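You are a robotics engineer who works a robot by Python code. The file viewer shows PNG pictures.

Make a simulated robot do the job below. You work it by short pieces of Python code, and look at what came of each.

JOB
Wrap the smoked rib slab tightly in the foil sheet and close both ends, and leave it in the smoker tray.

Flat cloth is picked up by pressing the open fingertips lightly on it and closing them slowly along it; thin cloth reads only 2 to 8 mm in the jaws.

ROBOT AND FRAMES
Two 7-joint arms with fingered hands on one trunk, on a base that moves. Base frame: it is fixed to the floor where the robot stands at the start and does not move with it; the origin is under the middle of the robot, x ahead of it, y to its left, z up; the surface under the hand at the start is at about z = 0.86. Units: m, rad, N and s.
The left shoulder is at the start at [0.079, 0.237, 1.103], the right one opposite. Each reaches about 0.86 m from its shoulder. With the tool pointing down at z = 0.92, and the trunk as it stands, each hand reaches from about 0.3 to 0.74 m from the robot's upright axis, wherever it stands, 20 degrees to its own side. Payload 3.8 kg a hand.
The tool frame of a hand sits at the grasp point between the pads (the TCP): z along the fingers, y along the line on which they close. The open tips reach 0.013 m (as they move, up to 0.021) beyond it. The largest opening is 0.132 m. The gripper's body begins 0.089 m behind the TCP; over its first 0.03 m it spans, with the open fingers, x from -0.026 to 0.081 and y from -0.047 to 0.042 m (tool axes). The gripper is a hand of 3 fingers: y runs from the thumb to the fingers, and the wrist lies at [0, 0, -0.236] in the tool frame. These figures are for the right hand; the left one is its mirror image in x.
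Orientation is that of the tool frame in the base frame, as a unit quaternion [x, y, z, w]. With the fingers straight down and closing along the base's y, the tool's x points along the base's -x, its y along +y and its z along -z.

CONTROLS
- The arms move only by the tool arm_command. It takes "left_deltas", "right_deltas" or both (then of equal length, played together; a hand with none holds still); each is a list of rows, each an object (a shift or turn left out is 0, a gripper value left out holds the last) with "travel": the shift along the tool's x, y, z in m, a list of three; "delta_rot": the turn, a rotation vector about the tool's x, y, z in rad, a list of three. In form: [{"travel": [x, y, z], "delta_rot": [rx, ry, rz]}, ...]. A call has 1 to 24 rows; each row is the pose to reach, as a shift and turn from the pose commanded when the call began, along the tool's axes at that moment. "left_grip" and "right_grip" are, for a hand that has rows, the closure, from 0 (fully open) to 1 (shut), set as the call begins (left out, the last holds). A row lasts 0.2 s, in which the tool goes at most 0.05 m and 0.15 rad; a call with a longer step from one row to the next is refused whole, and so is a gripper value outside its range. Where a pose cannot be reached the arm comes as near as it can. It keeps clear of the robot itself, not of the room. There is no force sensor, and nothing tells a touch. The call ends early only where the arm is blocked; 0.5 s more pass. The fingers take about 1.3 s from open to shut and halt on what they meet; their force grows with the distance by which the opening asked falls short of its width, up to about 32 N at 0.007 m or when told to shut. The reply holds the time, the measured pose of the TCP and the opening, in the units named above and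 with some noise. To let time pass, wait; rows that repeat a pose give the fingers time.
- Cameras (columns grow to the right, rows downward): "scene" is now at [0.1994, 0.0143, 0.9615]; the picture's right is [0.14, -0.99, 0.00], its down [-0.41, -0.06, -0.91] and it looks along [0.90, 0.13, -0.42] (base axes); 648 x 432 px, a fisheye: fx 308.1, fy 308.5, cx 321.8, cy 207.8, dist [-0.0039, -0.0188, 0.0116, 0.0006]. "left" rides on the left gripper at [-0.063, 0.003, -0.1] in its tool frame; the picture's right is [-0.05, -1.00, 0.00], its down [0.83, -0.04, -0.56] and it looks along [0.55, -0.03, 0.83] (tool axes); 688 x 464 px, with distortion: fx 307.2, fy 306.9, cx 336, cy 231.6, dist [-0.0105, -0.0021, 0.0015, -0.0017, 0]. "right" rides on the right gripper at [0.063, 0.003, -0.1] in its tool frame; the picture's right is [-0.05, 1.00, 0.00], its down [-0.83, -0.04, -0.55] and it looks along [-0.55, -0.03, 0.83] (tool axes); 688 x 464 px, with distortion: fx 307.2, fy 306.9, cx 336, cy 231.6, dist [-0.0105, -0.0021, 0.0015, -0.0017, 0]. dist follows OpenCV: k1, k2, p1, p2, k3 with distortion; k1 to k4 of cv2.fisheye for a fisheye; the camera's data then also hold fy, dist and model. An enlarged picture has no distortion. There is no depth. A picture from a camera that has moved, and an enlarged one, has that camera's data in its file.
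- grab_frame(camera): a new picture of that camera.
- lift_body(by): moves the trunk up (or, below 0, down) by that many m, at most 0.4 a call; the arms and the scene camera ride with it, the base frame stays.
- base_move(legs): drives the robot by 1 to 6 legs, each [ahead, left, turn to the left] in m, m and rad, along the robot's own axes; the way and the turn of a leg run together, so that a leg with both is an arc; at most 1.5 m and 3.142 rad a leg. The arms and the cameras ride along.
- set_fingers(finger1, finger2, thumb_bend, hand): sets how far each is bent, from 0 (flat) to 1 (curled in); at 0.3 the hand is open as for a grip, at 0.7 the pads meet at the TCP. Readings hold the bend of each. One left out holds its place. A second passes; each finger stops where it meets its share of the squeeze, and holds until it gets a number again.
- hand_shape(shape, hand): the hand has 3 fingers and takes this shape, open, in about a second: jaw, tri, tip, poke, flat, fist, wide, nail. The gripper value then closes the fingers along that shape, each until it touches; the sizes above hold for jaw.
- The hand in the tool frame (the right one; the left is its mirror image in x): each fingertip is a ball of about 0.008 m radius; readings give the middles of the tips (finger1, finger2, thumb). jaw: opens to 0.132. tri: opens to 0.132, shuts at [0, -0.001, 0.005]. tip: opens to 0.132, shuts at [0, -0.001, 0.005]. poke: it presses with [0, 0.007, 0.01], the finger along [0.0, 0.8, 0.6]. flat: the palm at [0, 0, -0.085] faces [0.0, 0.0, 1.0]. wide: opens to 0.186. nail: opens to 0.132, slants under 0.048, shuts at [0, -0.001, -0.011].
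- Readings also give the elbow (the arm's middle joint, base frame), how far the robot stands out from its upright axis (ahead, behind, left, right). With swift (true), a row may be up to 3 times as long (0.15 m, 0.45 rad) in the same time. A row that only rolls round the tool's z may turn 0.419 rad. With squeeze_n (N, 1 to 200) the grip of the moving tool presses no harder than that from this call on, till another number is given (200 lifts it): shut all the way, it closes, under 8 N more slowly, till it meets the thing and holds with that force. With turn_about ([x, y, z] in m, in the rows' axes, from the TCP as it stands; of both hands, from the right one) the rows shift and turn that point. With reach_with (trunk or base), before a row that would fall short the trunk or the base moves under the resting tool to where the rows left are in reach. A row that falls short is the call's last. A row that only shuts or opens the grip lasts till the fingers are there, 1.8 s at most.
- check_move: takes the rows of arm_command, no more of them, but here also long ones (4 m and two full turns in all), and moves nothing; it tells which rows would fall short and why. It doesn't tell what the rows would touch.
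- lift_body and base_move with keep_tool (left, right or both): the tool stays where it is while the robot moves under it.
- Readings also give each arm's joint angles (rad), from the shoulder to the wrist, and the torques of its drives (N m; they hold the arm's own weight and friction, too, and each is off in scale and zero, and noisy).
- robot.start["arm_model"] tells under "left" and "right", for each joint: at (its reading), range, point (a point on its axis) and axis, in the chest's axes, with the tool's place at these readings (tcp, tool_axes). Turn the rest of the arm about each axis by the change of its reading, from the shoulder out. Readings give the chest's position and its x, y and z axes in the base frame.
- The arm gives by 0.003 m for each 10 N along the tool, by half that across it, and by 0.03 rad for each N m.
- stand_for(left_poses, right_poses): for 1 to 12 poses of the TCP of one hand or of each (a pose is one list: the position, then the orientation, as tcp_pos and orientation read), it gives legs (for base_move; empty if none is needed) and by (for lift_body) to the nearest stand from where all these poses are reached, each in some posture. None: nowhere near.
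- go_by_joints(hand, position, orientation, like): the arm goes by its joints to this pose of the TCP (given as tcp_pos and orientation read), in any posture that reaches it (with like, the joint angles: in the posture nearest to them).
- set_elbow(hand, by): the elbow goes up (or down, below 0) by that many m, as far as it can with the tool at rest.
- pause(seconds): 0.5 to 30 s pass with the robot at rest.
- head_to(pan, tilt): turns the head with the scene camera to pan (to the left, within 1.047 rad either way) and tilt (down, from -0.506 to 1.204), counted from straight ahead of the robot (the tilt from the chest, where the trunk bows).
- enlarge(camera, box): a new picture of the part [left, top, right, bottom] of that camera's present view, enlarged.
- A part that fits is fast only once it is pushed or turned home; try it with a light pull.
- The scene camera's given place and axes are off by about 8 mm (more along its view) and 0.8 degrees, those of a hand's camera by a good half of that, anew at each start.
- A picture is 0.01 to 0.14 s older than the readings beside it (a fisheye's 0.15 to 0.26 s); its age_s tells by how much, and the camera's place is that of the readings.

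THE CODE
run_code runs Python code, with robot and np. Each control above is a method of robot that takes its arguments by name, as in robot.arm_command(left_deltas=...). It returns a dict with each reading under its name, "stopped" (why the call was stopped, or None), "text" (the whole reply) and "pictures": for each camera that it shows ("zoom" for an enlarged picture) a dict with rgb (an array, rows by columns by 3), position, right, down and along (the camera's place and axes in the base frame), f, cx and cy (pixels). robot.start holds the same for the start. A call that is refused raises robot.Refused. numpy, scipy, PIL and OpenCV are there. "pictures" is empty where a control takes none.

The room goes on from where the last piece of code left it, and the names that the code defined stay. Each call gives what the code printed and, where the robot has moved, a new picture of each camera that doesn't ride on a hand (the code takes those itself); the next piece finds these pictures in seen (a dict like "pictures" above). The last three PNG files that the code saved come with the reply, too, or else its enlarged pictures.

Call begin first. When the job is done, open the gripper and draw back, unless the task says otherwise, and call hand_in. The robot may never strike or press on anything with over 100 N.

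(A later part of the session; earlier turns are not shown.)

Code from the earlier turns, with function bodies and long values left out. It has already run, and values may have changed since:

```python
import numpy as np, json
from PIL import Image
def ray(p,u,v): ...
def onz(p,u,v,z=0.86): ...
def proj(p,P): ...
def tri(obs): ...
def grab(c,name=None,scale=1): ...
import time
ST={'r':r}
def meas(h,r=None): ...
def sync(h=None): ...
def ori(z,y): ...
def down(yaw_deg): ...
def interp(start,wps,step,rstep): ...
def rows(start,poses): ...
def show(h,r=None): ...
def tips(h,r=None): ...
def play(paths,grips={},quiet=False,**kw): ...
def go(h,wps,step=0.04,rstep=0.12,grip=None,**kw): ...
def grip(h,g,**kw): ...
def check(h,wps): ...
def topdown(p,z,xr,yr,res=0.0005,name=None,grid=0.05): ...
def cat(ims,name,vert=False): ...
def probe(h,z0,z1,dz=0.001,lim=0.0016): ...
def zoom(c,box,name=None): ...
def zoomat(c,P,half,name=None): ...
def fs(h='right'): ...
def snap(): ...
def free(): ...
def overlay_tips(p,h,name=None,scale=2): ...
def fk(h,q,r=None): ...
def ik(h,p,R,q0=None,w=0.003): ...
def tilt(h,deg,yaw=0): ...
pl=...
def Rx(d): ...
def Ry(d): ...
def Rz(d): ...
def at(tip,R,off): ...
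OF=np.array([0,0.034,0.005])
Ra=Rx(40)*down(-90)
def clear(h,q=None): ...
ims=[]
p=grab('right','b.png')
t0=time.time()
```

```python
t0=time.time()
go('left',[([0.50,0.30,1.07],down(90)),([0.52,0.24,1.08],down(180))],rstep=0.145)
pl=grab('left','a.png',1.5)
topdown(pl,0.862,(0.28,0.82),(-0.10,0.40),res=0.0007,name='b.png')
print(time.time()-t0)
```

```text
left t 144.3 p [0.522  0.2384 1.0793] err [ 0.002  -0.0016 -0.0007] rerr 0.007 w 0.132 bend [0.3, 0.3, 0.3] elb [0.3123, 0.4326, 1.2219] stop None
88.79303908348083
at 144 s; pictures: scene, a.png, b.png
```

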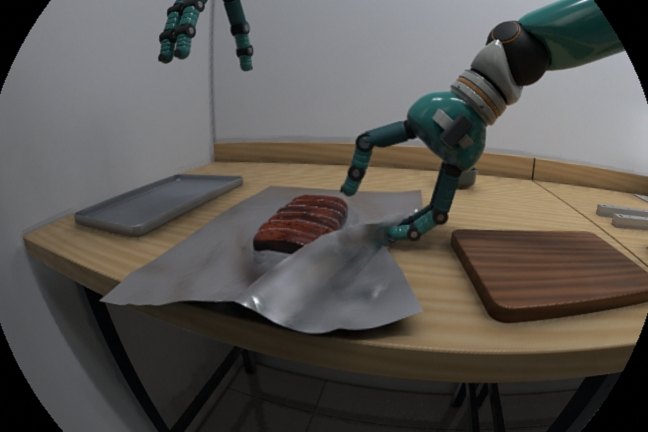

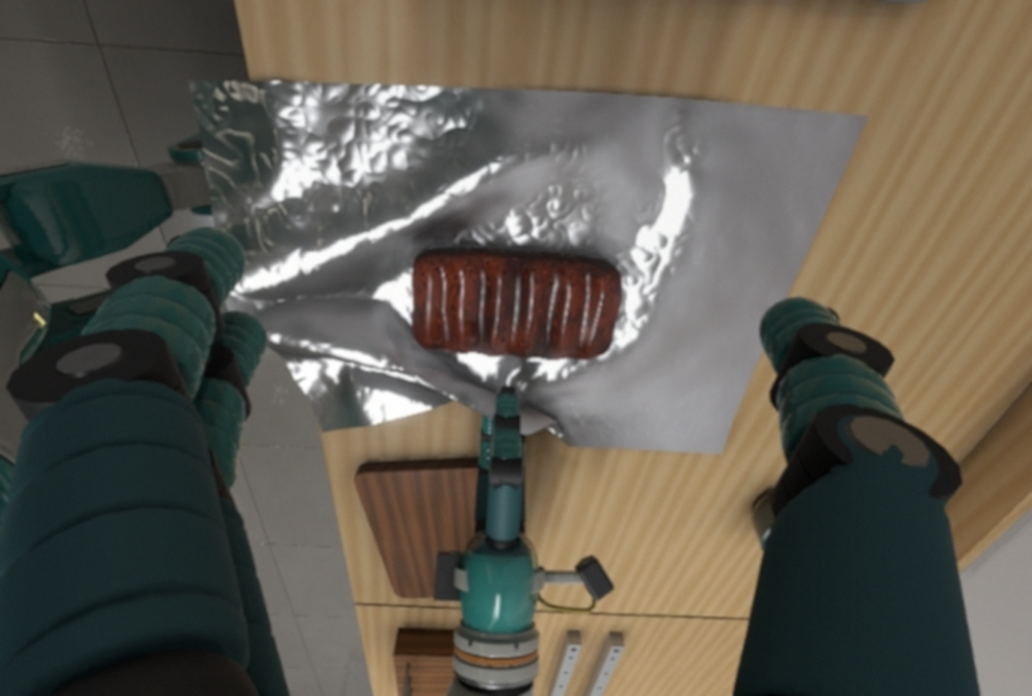

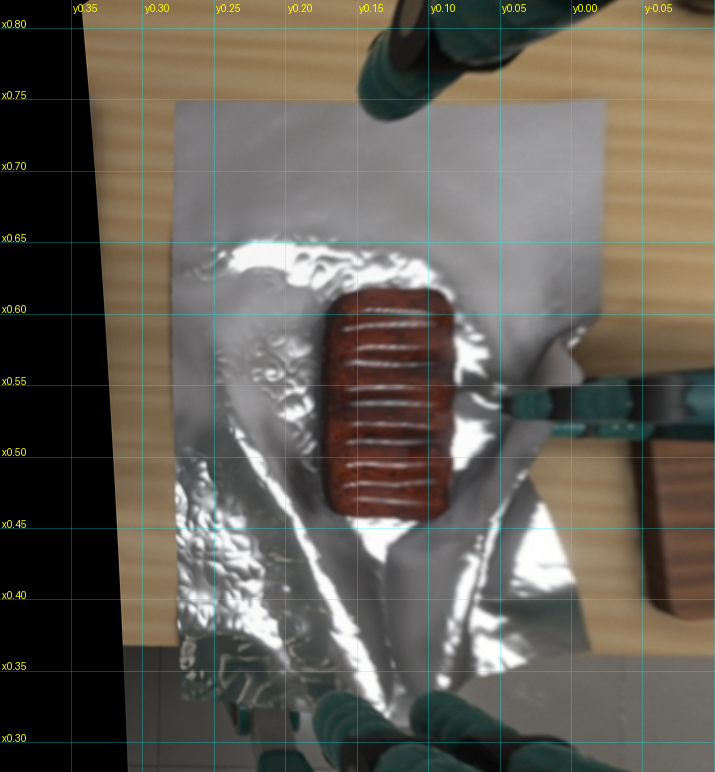

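```python
t0=time.time()
def look(name_top='b.png',name_s='a.png',P=[0.47,0.12,0.88],half=150,z=0.865,cam='left',xr=(0.28,0.80),yr=(-0.08,0.36)):
    pl=grab(cam);a=topdown(pl,z,xr,yr,res=0.0008)
    s=zoomat('scene',P,half)
    cat([a,s['rgb']],name_s);return pl
go('right',[at([0.485,0.022,0.874],Ra,OF)],step=0.012)
look()
p=grab('right','b.png')
print(time.time()-t0)
```

```text
right t 145.5 p [0.4855 0.0448 0.8994] err [ 0.0005 -0.     -0.0003] rerr 0.005 w 0.052 bend [0.54, 0.54, 0.54] elb [0.3633, -0.3425, 1.2178] stop None
30.9789400100708
at 146 s; pictures: scene, a.png, b.png
```

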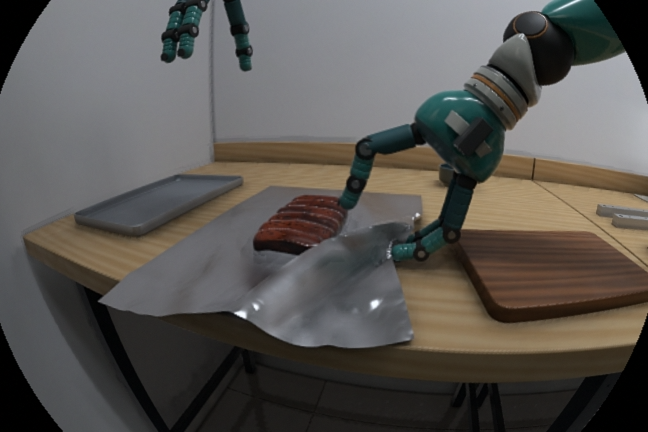

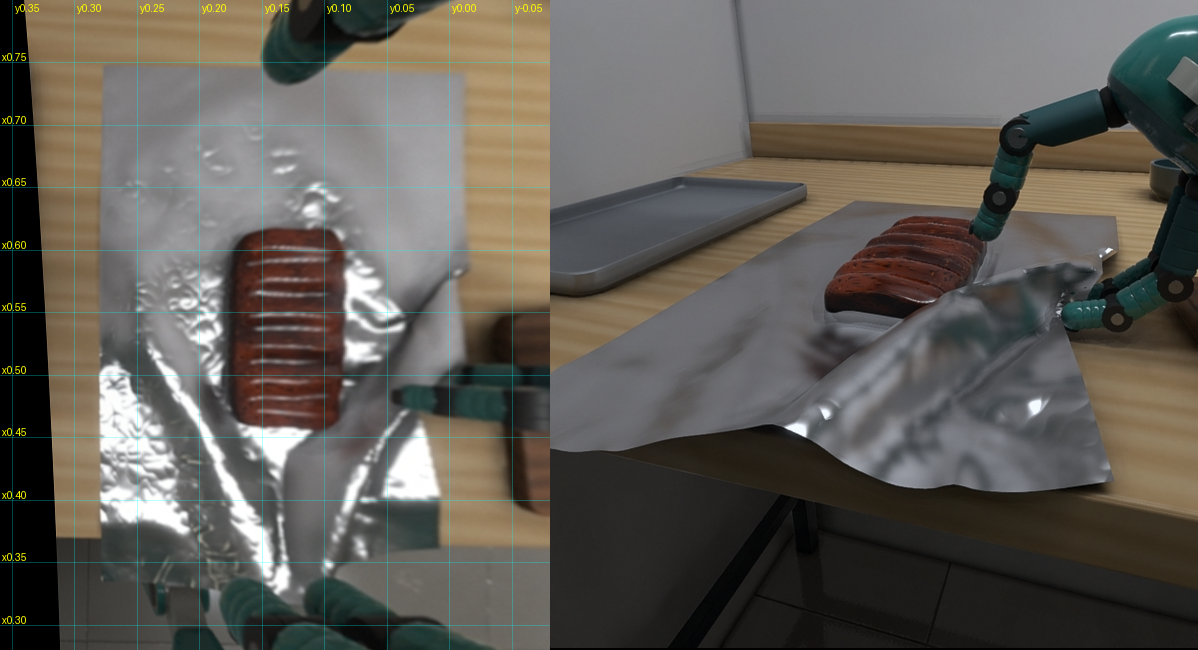

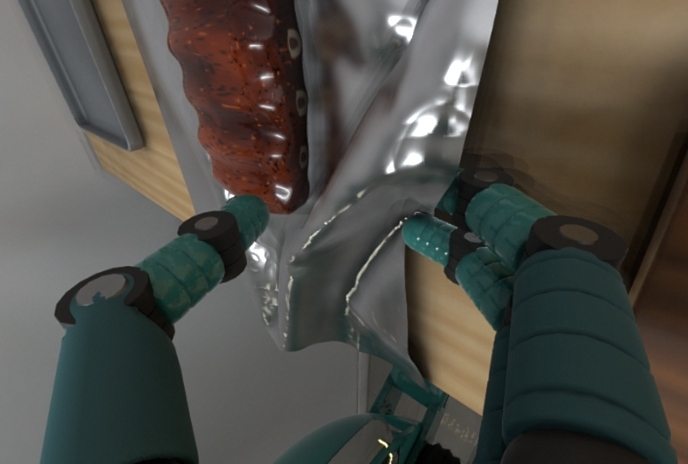

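```python
t0=time.time()
go('right',[at([0.482,0.0,0.877],Ra,OF),at([0.48,-0.03,0.892],Ra,OF),at([0.49,-0.06,0.93],Ra,OF)],step=0.015)
pl=look()
p=grab('right','b.png',1.5)
print(time.time()-t0)
```

```text
right t 148.0 p [ 0.4901 -0.036   0.9571] err [0.0001 0.0012 0.0014] rerr 0.004 w 0.052 bend [0.54, 0.54, 0.54] elb [0.3197, -0.418, 1.2341] stop None
35.04265594482422
at 148 s; pictures: scene, a.png, b.png
```

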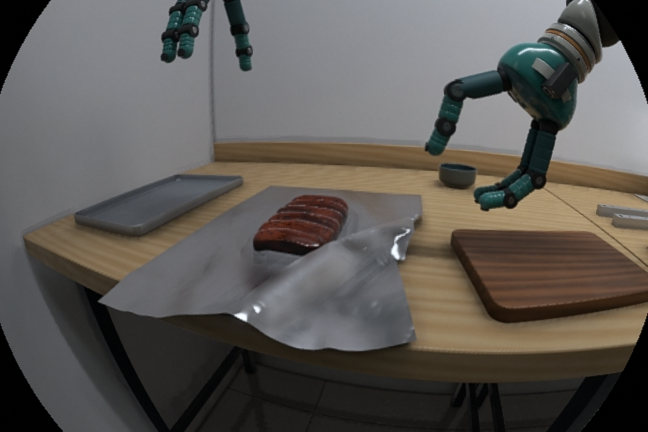

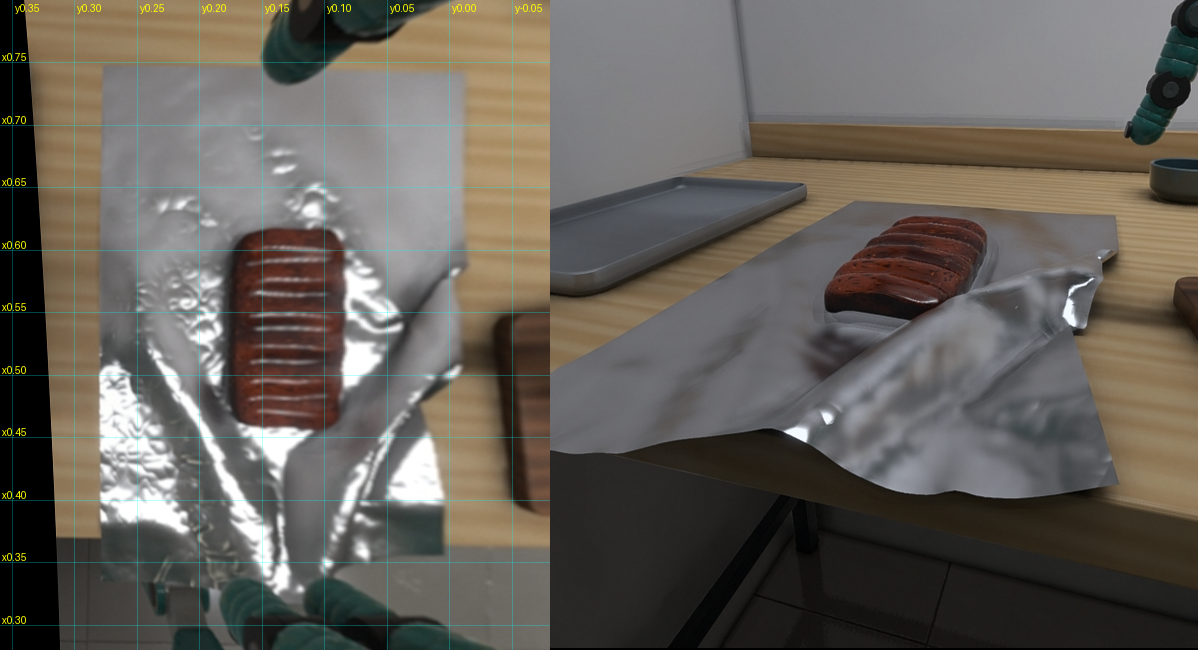

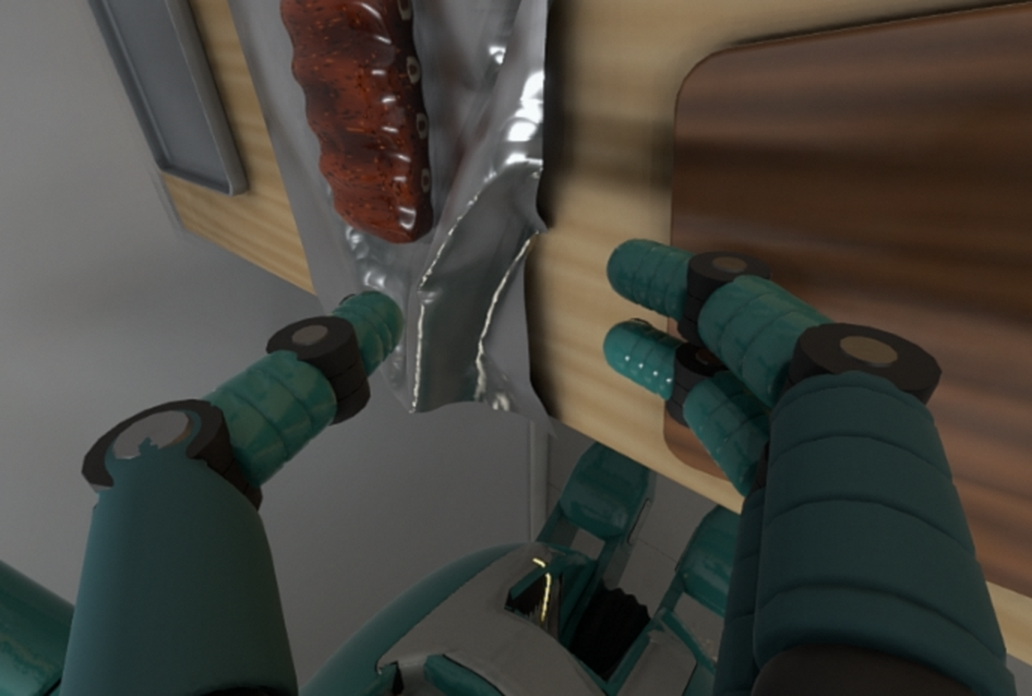

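```python
t0=time.time()
Rv=Rx(55)*down(-90)
go('right',[([0.53,-0.08,0.95],Rv)],step=0.04,rstep=0.14);print(clear('right'))
zl=zoomat('left',[0.53,0.01,0.88],70)
zr=zoomat('right',[0.53,0.01,0.88],150)
def mark(z,pts,col=(255,0,0)):
    im=z if isinstance(z,Image.Image) else Image.fromarray(z['rgb'])
    return im
cat([zl['rgb'],zr['rgb']],'a.png')
print(time.time()-t0)
```

```text
right t 149.0 p [ 0.531  -0.0796  0.9512] err [0.001  0.0004 0.0012] rerr 0.005 w 0.052 bend [0.54, 0.54, 0.54] elb [0.3083, -0.4566, 1.1569] stop None
0.122
10.843852758407593
at 149 s; pictures: scene, a.png
```

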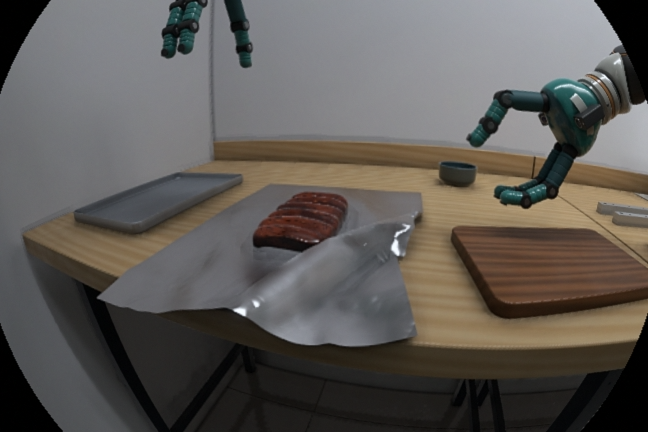

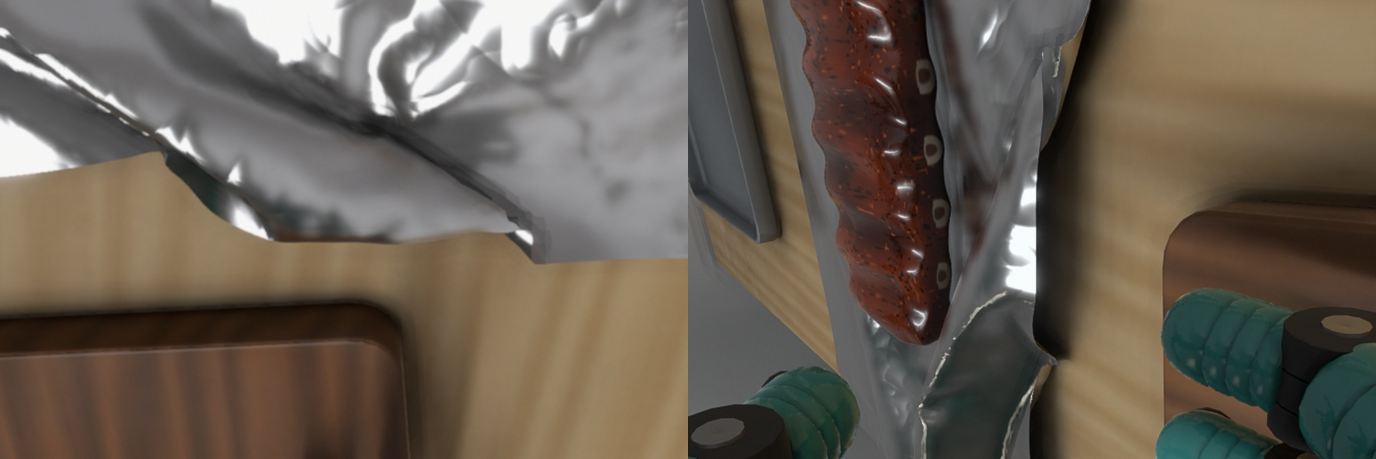

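```python
def curve_tri(pa,ptsa,pb,polyb):
    polyb=np.array(polyb,float);dense=np.concatenate([np.linspace(a,b,25) for a,b in zip(polyb[:-1],polyb[1:])])
    for q in ptsa:
        res=[tri([(pa,*q),(pb,*b)]) for b in dense];e=np.array([r[1][0] for r in res]);
        i=int(np.argmin(e));print(q,res[i][0],e[i],dense[i].round())
curve_tri(zl,[(165,155),(215,212),(272,239),(330,241),(395,242),(450,236),(515,232),(537,263),(680,260)],zr,[(342,450),(343,420),(369,365),(348,335),(348,250),(350,160),(355,65),(375,35),(398,25),(402,0)])
```

```text
(165, 155) [0.4794 0.0221 0.865 ] 0.0001 [361. 354.]
(215, 212) [0.4941 0.013  0.8775] 0.0003 [348. 335.]
(272, 239) [0.5104 0.0074 0.8812] 0.0 [348. 296.]
(330, 241) [0.5265 0.0071 0.8808] 0.0001 [348. 246.]
(395, 242) [0.5444 0.0067 0.88  ] 0.0001 [349. 186.]
(450, 236) [0.5597 0.0077 0.8779] 0.0001 [352. 128.]
(515, 232) [0.5784 0.0064 0.874 ] 0.0 [364.  51.]
(537, 263) [ 0.5864 -0.0066  0.8728] 0.0 [400.  16.]
(680, 260) [ 0.6076 -0.002   0.8741] 0.0186 [402.   0.]
at 149 s; pictures: none, as the robot has not moved
```

```python
t0=time.time()
Rs=Rz(12)*Rx(36)*down(-90)
go('right',[at([0.545,-0.012,0.915],Rs,OF)],rstep=0.14)
go('right',[at([0.545,-0.009,0.885],Rs,OF),at([0.545,-0.006,0.8715],Rs,OF),at([0.541,0.012,0.871],Rs,OF)],step=0.008)
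ims=[grab('right')['rgb']]
go('right',[at([0.537,0.032,0.872],Rs,OF)],step=0.008)
ims.append(grab('right')['rgb']);cat(ims,'b.png')
look()
print(time.time()-t0)
```

```text
right t 150.2 p [0.5411 0.0127 0.9403] err [0.0012 0.0007 0.0013] rerr 0.003 w 0.052 bend [0.54, 0.54, 0.54] elb [0.3743, -0.3423, 1.1816] stop None
right t 152.3 p [0.5366 0.0357 0.8963] err [ 0.0007 -0.0003  0.0013] rerr 0.004 w 0.052 bend [0.54, 0.54, 0.54] elb [0.3797, -0.3212, 1.1614] stop None
right t 153.7 p [0.5326 0.0549 0.8967] err [ 0.0007 -0.0011  0.0007] rerr 0.004 w 0.052 bend [0.54, 0.54, 0.54] elb [0.3831, -0.3109, 1.1576] stop None
66.33316731452942
at 154 s; pictures: scene, b.png, a.png
```

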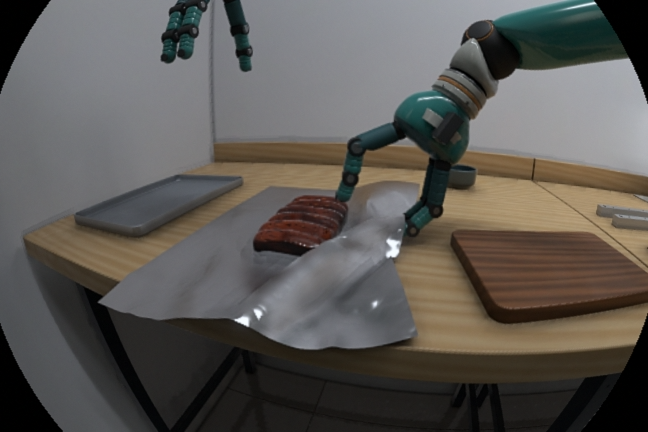

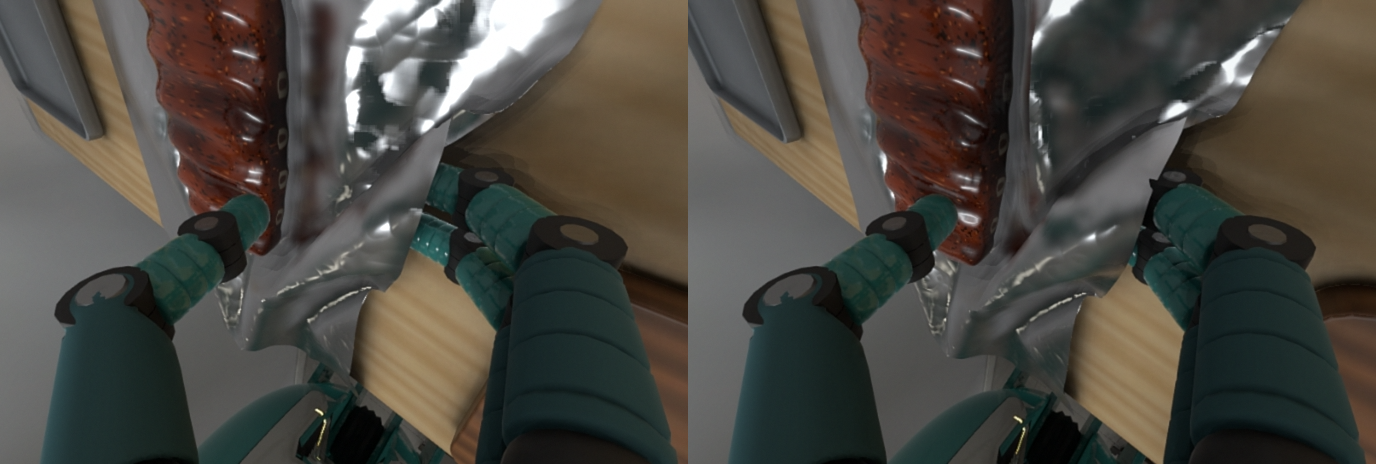

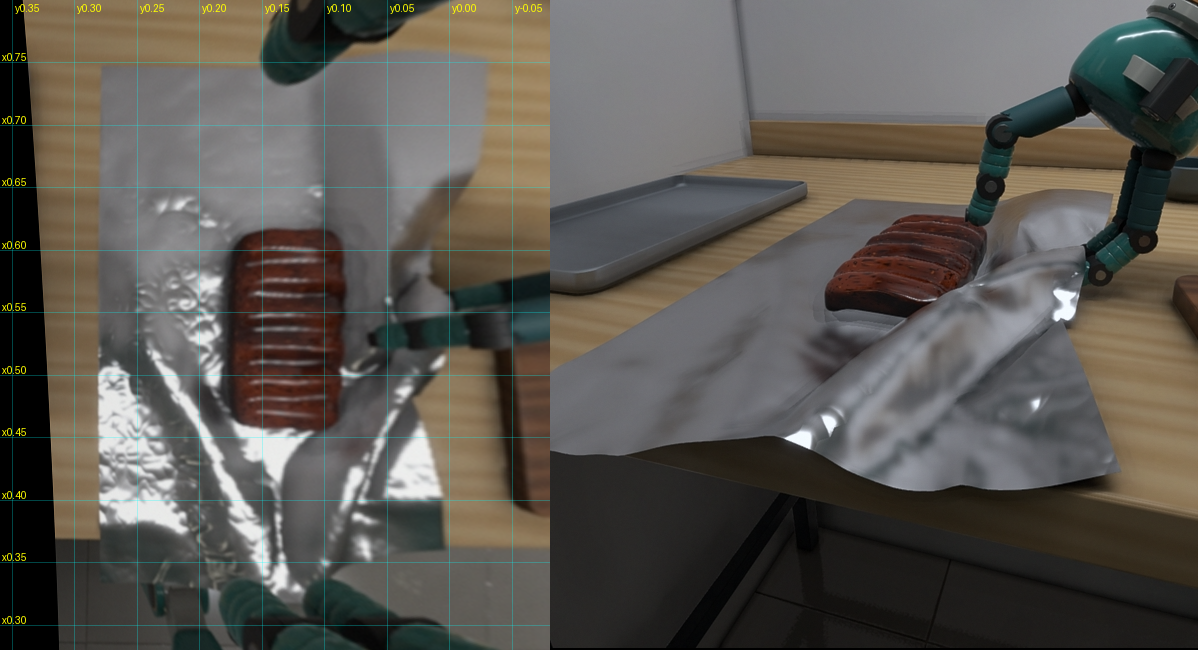

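```python
t0=time.time()
Rs2=Rz(0)*Rx(45)*down(-90)
go('right',[at([0.535,0.036,0.892],Rs,OF),at([0.533,0.048,0.912],Rs2,OF),at([0.532,0.060,0.924],Rs2,OF)],step=0.008)
look()
grab('right','b.png')
print(time.time()-t0)
```

```text
right t 156.4 p [0.5329 0.0801 0.9503] err [ 0.0009 -0.0004 -0.0013] rerr 0.002 w 0.0521 bend [0.54, 0.54, 0.54] elb [0.3749, -0.331, 1.1835] stop None
64.0752968788147
at 157 s; pictures: scene, a.png, b.png
```

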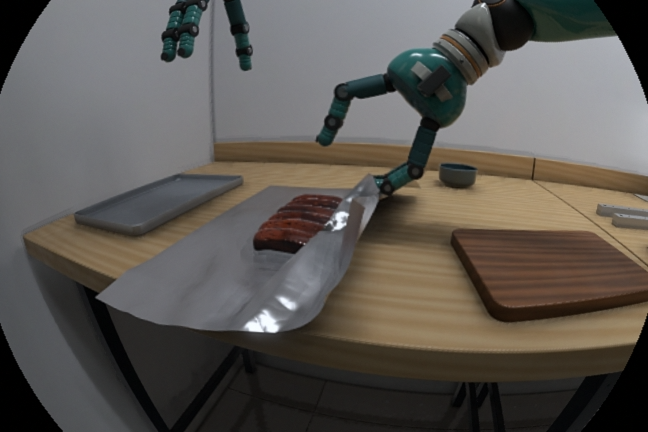

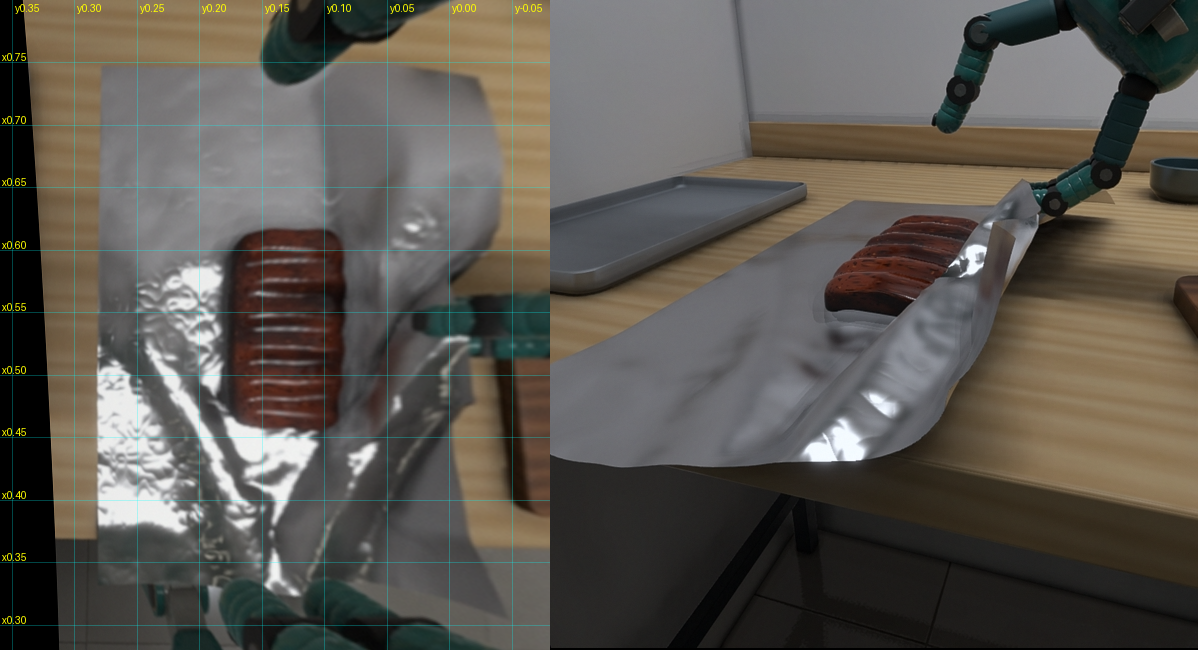

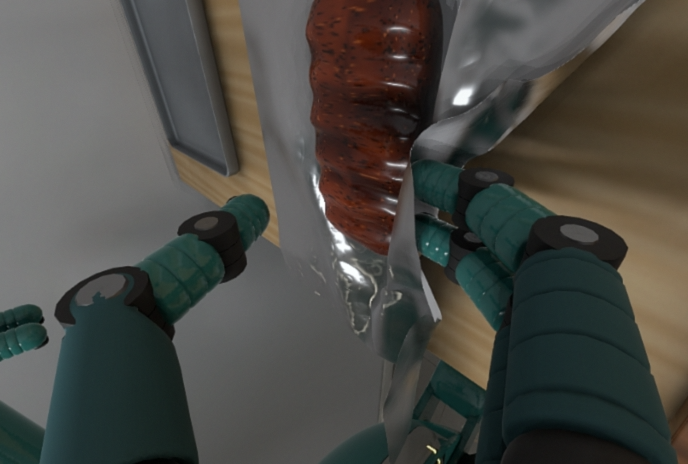

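```python
t0=time.time()
go('right',[at([0.532,0.0,0.92],Rs2,OF),at([0.56,-0.04,0.915],Rs2,OF),at([0.645,-0.04,0.882],Rs2,OF)],step=0.03);print(clear('right'))
grab('right','b.png')
look()
print(time.time()-t0)
```

```text
right t 158.9 p [ 0.6484 -0.0187  0.9103] err [0.0034 0.0008 0.0007] rerr 0.005 w 0.052 bend [0.54, 0.54, 0.54] elb [0.3829, -0.3151, 1.1212] stop None
0.161
41.82063317298889
at 159 s; pictures: scene, b.png, a.png
```

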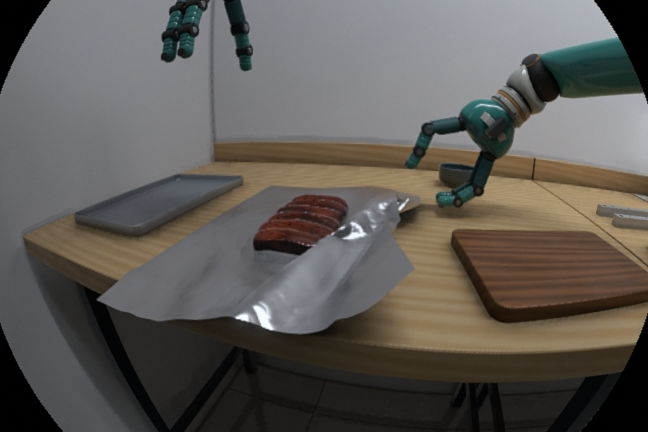

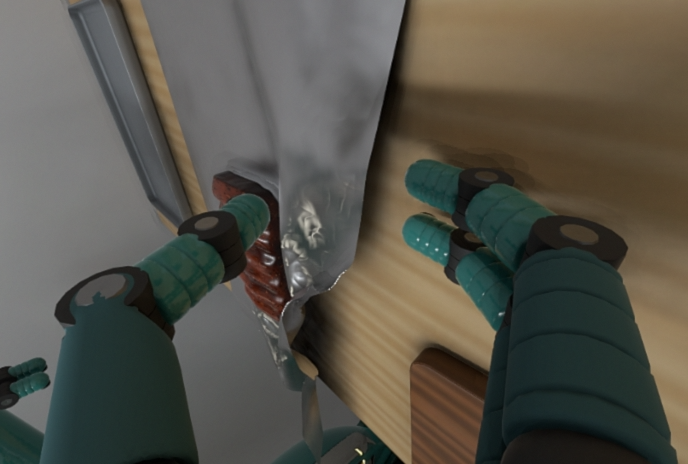

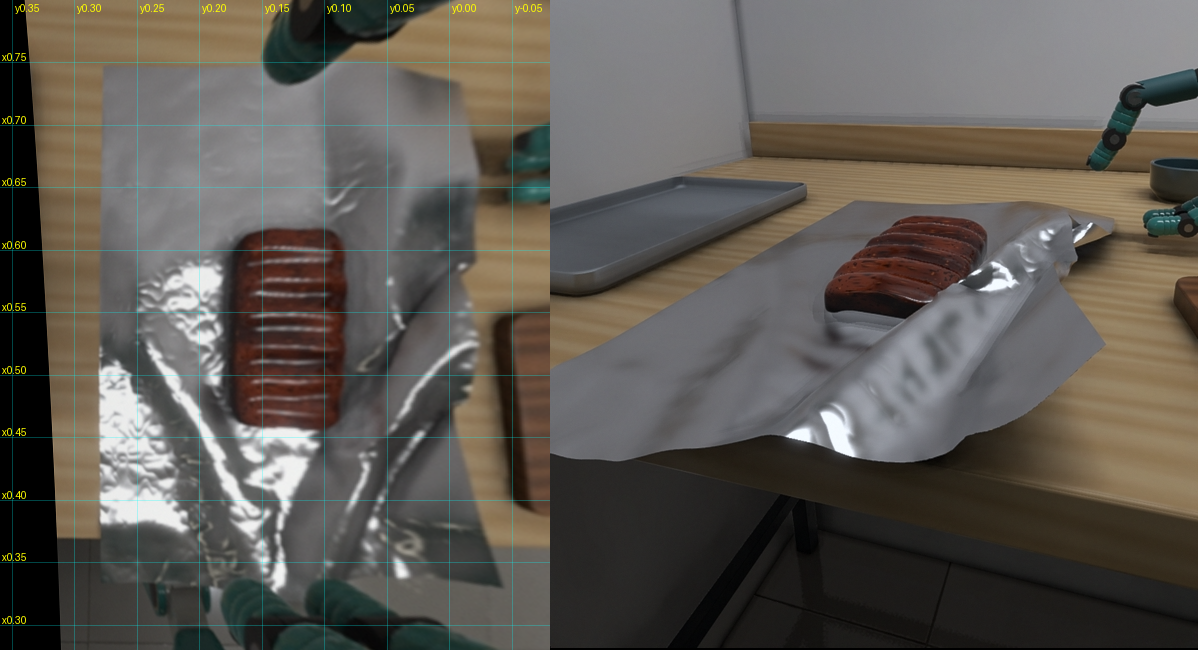

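```python
t0=time.time()
Rs3=Rz(-8)*Rx(42)*down(-90)
go('right',[at([0.635,-0.025,0.872],Rs3,OF),at([0.635,0.028,0.8715],Rs3,OF)],step=0.012)
ims=[grab('right')['rgb']]
go('right',[at([0.633,0.034,0.892],Rs3,OF),at([0.63,0.048,0.912],Rs3,OF),at([0.63,0.066,0.924],Rs3,OF),at([0.63,0.085,0.926],Rs3,OF)],step=0.012)
ims.append(grab('right')['rgb']);cat(ims,'b.png')
look()
print(time.time()-t0)
```

```text
right t 160.7 p [0.6393 0.0509 0.8983] err [0.0012 0.0012 0.0003] rerr 0.004 w 0.052 bend [0.54, 0.54, 0.54] elb [0.3914, -0.2921, 1.1353] stop None
right t 163.0 p [0.6345 0.1066 0.9538] err [ 0.0014 -0.0001  0.0013] rerr 0.002 w 0.052 bend [0.54, 0.54, 0.54] elb [0.391, -0.2498, 1.1645] stop None
61.906734228134155
at 163 s; pictures: scene, b.png, a.png
```

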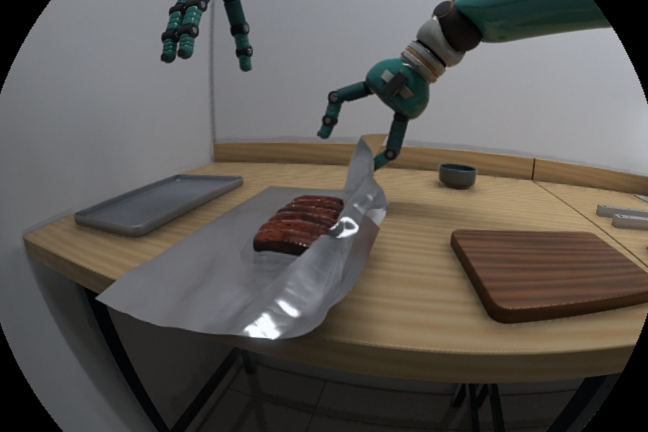

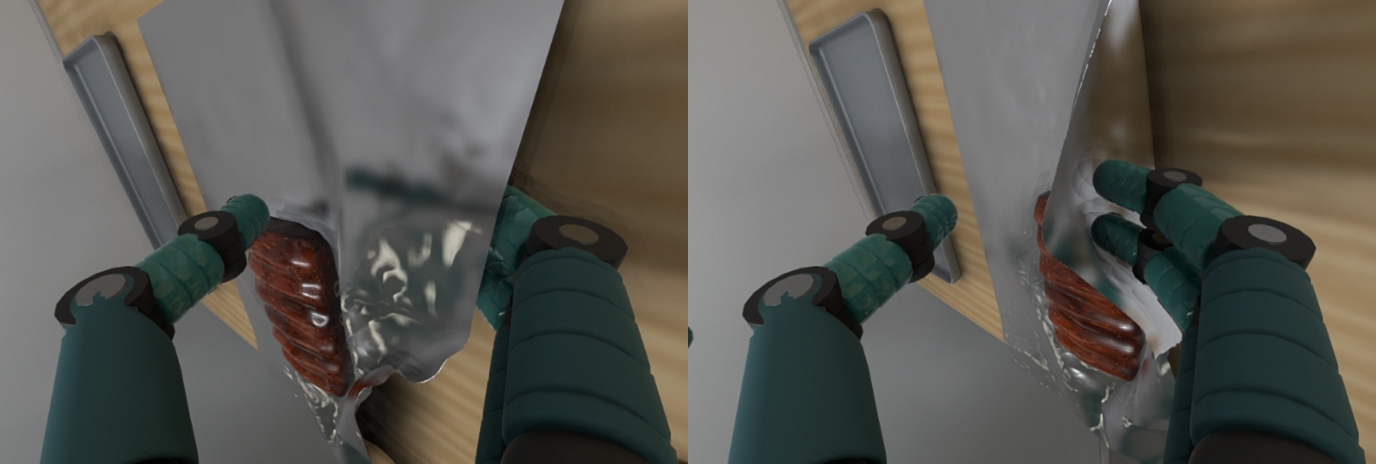

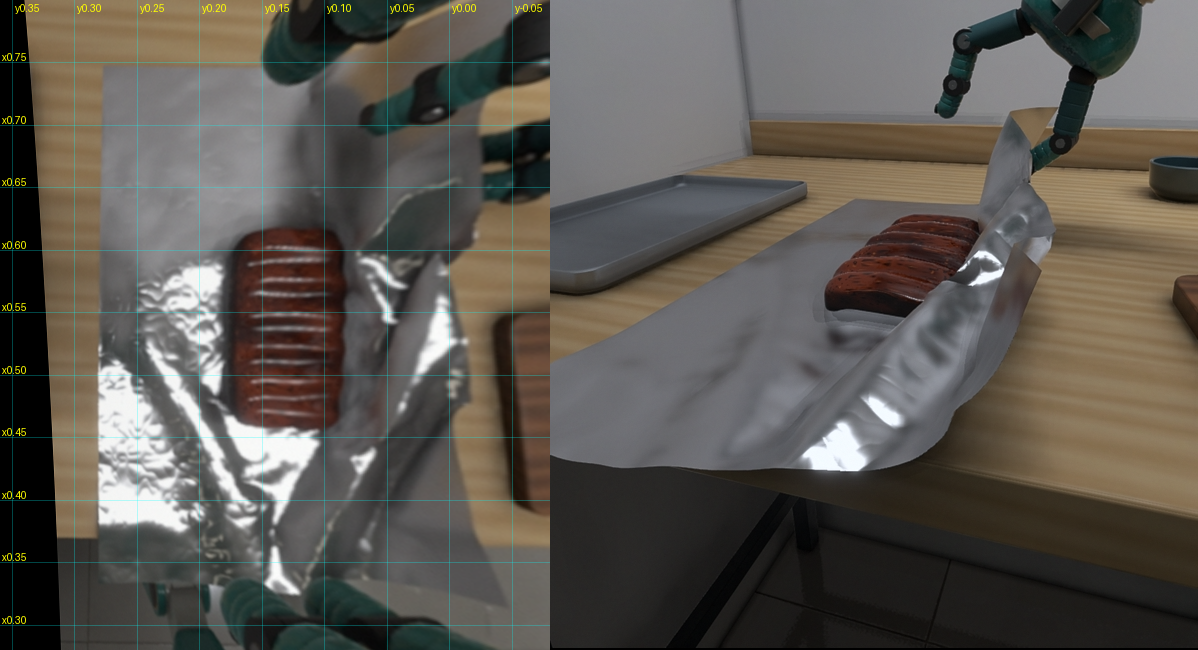

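```python
t0=time.time()
go('right',[at([0.63,0.02,0.92],Rs3,OF),at([0.61,-0.05,0.935],Rs3,OF)],step=0.04)
Rw=tilt('right',52)
go('right',[([0.535,-0.07,0.95],Rw)],rstep=0.145,grip=0);print(clear('right'));fs()
pr=grab('right','b.png')
pl=look()
print(time.time()-t0)
```

```text
right t 164.6 p [ 0.6148 -0.0293  0.9619] err [ 0.0017 -0.001   0.0004] rerr 0.003 w 0.052 bend [0.54, 0.54, 0.54] elb [0.3598, -0.3692, 1.1821] stop None
right t 167.6 p [ 0.5348 -0.0711  0.9518] err [-0.0002 -0.0011  0.0018] rerr 0.009 w 0.1315 bend [0.3, 0.3, 0.3] elb [0.3107, -0.4556, 1.1125] stop None
0.106
jaw 0.1315 [0.3, 0.3, 0.3] [[0.0129, 0.0729, 0.005], [-0.0118, 0.0735, 0.005], [-0.0009, -0.0758, 0.0032]] None
36.00024962425232
at 168 s; pictures: scene, b.png, a.png
```

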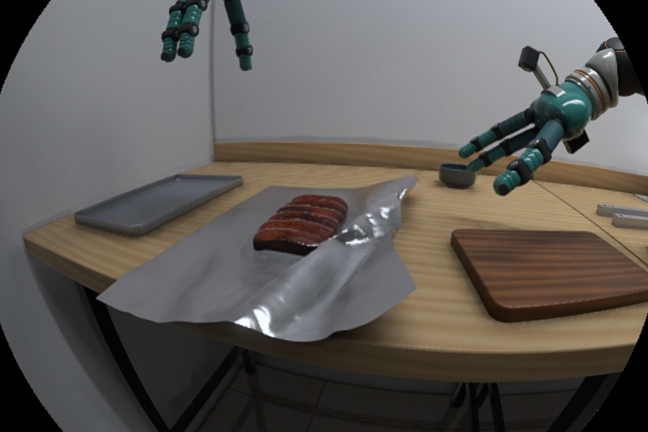

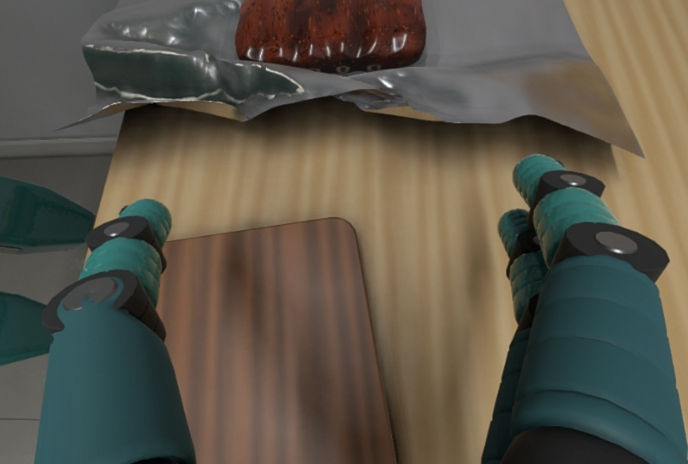

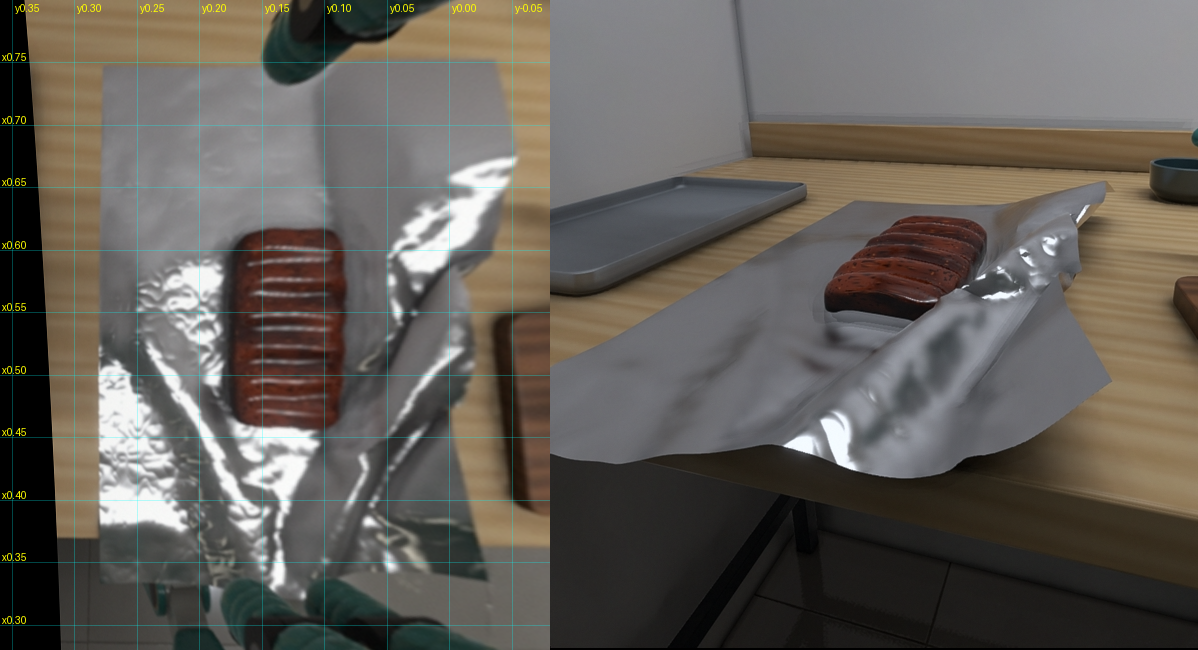

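```python
# edge in the left top-down map (z=0.865 plane) -> rays ; match with edge polyline in the right camera
def td2px(p,x,y,z=0.865): return proj(p,[x,y,z])[0]
E=[(0.335,-0.031),(0.40,-0.013),(0.44,-0.004),(0.465,0.0),(0.485,-0.015),(0.52,-0.019),(0.56,-0.012),(0.58,-0.004),(0.60,-0.027),(0.64,-0.046),(0.673,-0.054),(0.72,-0.043),(0.752,-0.036)]
curve_tri(pl,[tuple(td2px(pl,*e).round()) for e in E],pr,[(55,129),(100,115),(152,103),(200,111),(243,121),(270,108),(320,97),(345,100),(365,110),(420,117),(460,123),(500,123),(530,114),(560,124),(600,140),(644,157)])
```

```text
(np.float64(196.0), np.float64(298.0)) [0.3607 0.015  0.9089] 0.0 [ 55. 129.]
(np.float64(240.0), np.float64(290.0)) [0.4161 0.0305 0.9083] 0.0002 [146. 104.]
(np.float64(268.0), np.float64(286.0)) [0.4484 0.0303 0.8996] 0.0 [202. 111.]
(np.float64(286.0), np.float64(285.0)) [0.4695 0.0274 0.8938] 0.0003 [236. 119.]
(np.float64(301.0), np.float64(293.0)) [0.4893 0.024  0.9034] 0.0002 [261. 112.]
(np.float64(325.0), np.float64(296.0)) [0.5195 0.0266 0.9096] 0.0001 [308. 100.]
(np.float64(354.0), np.float64(293.0)) [0.5556 0.0244 0.9006] 0.0001 [365. 110.]
(np.float64(368.0), np.float64(290.0)) [0.5739 0.0251 0.8952] 0.0 [392. 114.]
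(np.float64(380.0), np.float64(302.0)) [0.5896 0.0139 0.9045] 0.0 [422. 117.]
(np.float64(405.0), np.float64(312.0)) [0.6223 0.0035 0.9103] 0.0002 [482. 123.]
(np.float64(426.0), np.float64(316.0)) [0.6481 0.0037 0.9161] 0.0001 [531. 114.]
(np.float64(458.0), np.float64(312.0)) [ 0.6969 -0.0043  0.9003] 0.0002 [600. 140.]
(np.float64(480.0), np.float64(309.0)) [ 0.7332 -0.01    0.8883] 0.0005 [644. 157.]
at 168 s; pictures: none, as the robot has not moved
```

```python
t0=time.time()
ST['r']=robot.hand_shape(shape='wide',hand='right');fs()
OW=np.array([0,0,-0.010]);XC=0.533
def wp(h,y,z,t,x=None,off=None): return at([XC if x is None else x,y,z],tilt(h,t),OW if off is None else off)
go('right',[wp('right',-0.03,0.90,50),wp('right',-0.015,0.881,50)],step=0.02);print(clear('right'),tips('right'))
go('right',[wp('right',0.025,0.880,50),wp('right',0.042,0.892,50),wp('right',0.054,0.908,50)],step=0.012)
ims=[zoomat('scene',[0.47,0.12,0.88],150)['rgb']]
go('right',[wp('right',0.075,0.921,48),wp('right',0.10,0.922,42)],step=0.012)
ims.append(grab('right')['rgb']);cat(ims,'b.png')
pl=look()
print(time.time()-t0)
```

```text
wide 0.186 [0.03, 0.03, 0.0] [[0.0117, 0.1011, -0.0113], [-0.0123, 0.1013, -0.0123], [-0.0005, -0.1017, -0.0153]] None
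right t 170.2 p [ 0.5344 -0.0068  0.8752] err [0.0014 0.0005 0.0006] rerr 0.006 w 0.1857 bend [0.02, 0.02, 0.0] elb [0.3363, -0.4095, 1.0772] stop None
0.097 [[ 0.6359 -0.0079  0.8922]
 [ 0.6369 -0.0238  0.8749]
 [ 0.4327 -0.0193  0.8847]]
right t 172.1 p [0.5323 0.0616 0.9028] err [-0.0007 -0.0001  0.0012] rerr 0.006 w 0.1857 bend [0.02, 0.02, 0.0] elb [0.3656, -0.3615, 1.0918] stop None
right t 174.2 p [0.5322 0.107  0.9143] err [-0.0008  0.0003 -0.0003] rerr 0.006 w 0.1857 bend [0.02, 0.02, 0.0] elb [0.386, -0.3104, 1.129] stop None
70.27421355247498
at 175 s; pictures: scene, b.png, a.png
```

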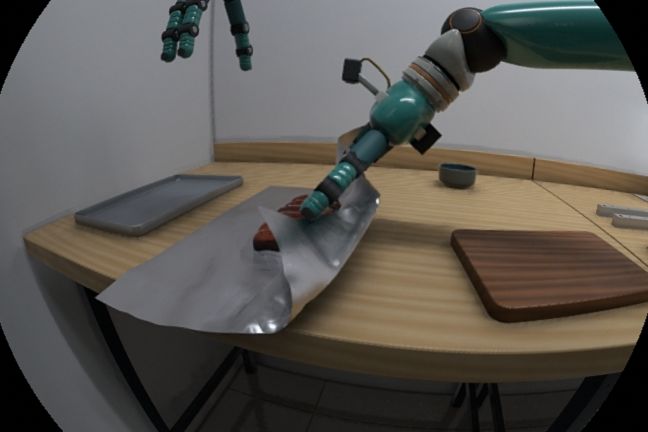

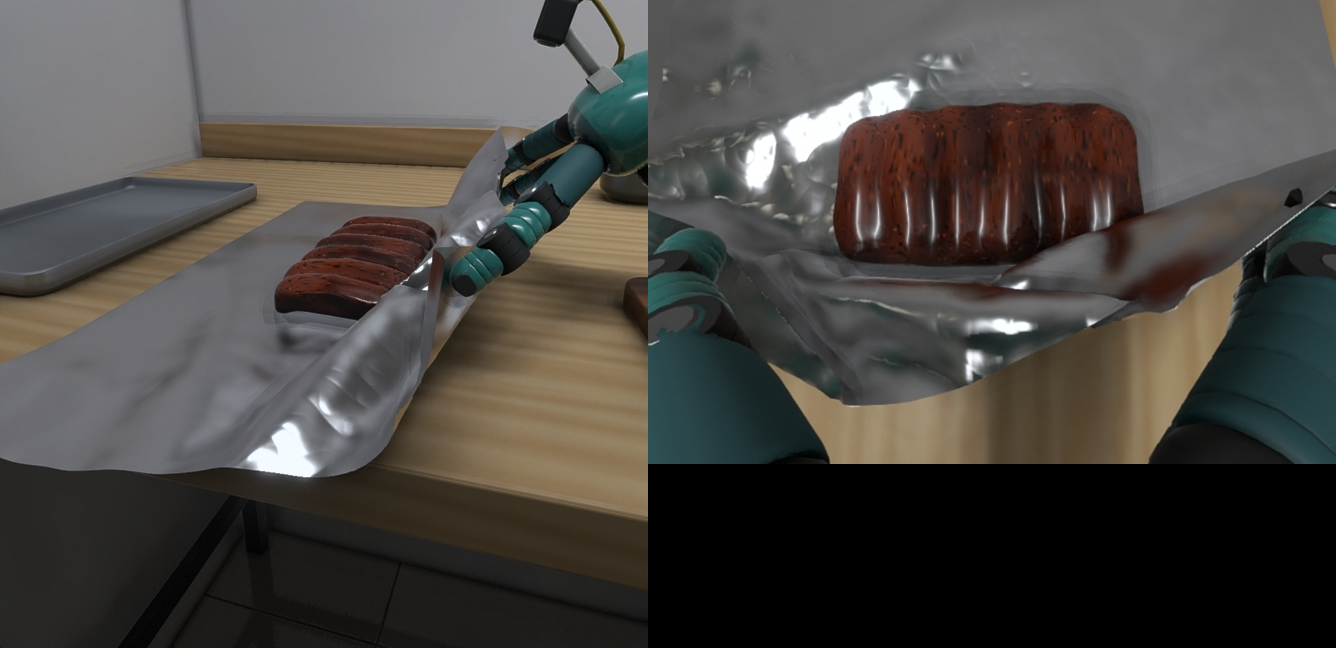

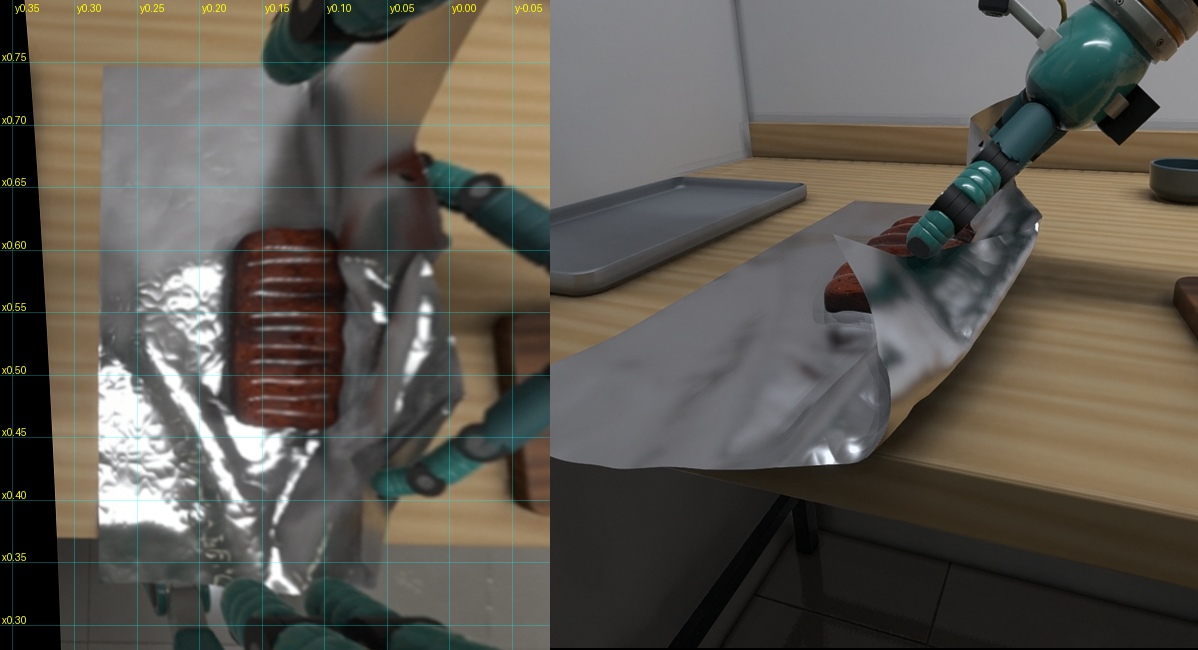

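```python
t0=time.time()
go('right',[wp('right',0.06,0.935,46),wp('right',-0.02,0.935,50)],step=0.03)
ST['r']=robot.hand_shape(shape='jaw',hand='right')
grip('right',0.35);fs()
OJ=np.array([0,0,0.0045])
pr=grab('right','b.png')
pl=look()
print(time.time()-t0)
```

```text
right t 176.0 p [ 0.531  -0.0128  0.9288] err [-0.002  -0.0005  0.0002] rerr 0.003 w 0.1857 bend [0.02, 0.02, 0.0] elb [0.3387, -0.4203, 1.106] stop None
right t 178.7 p [ 0.5318 -0.013   0.9296] err [-0.0012 -0.0007  0.001 ] rerr 0.006 w 0.0848 bend [0.44, 0.44, 0.44] elb [0.3368, -0.418, 1.1067] stop None
jaw 0.0848 [0.44, 0.44, 0.44] [[0.0115, 0.0504, 0.0052], [-0.0119, 0.0501, 0.0046], [0.0, -0.052, 0.0042]] None
27.179954051971436
at 179 s; pictures: scene, b.png, a.png
```

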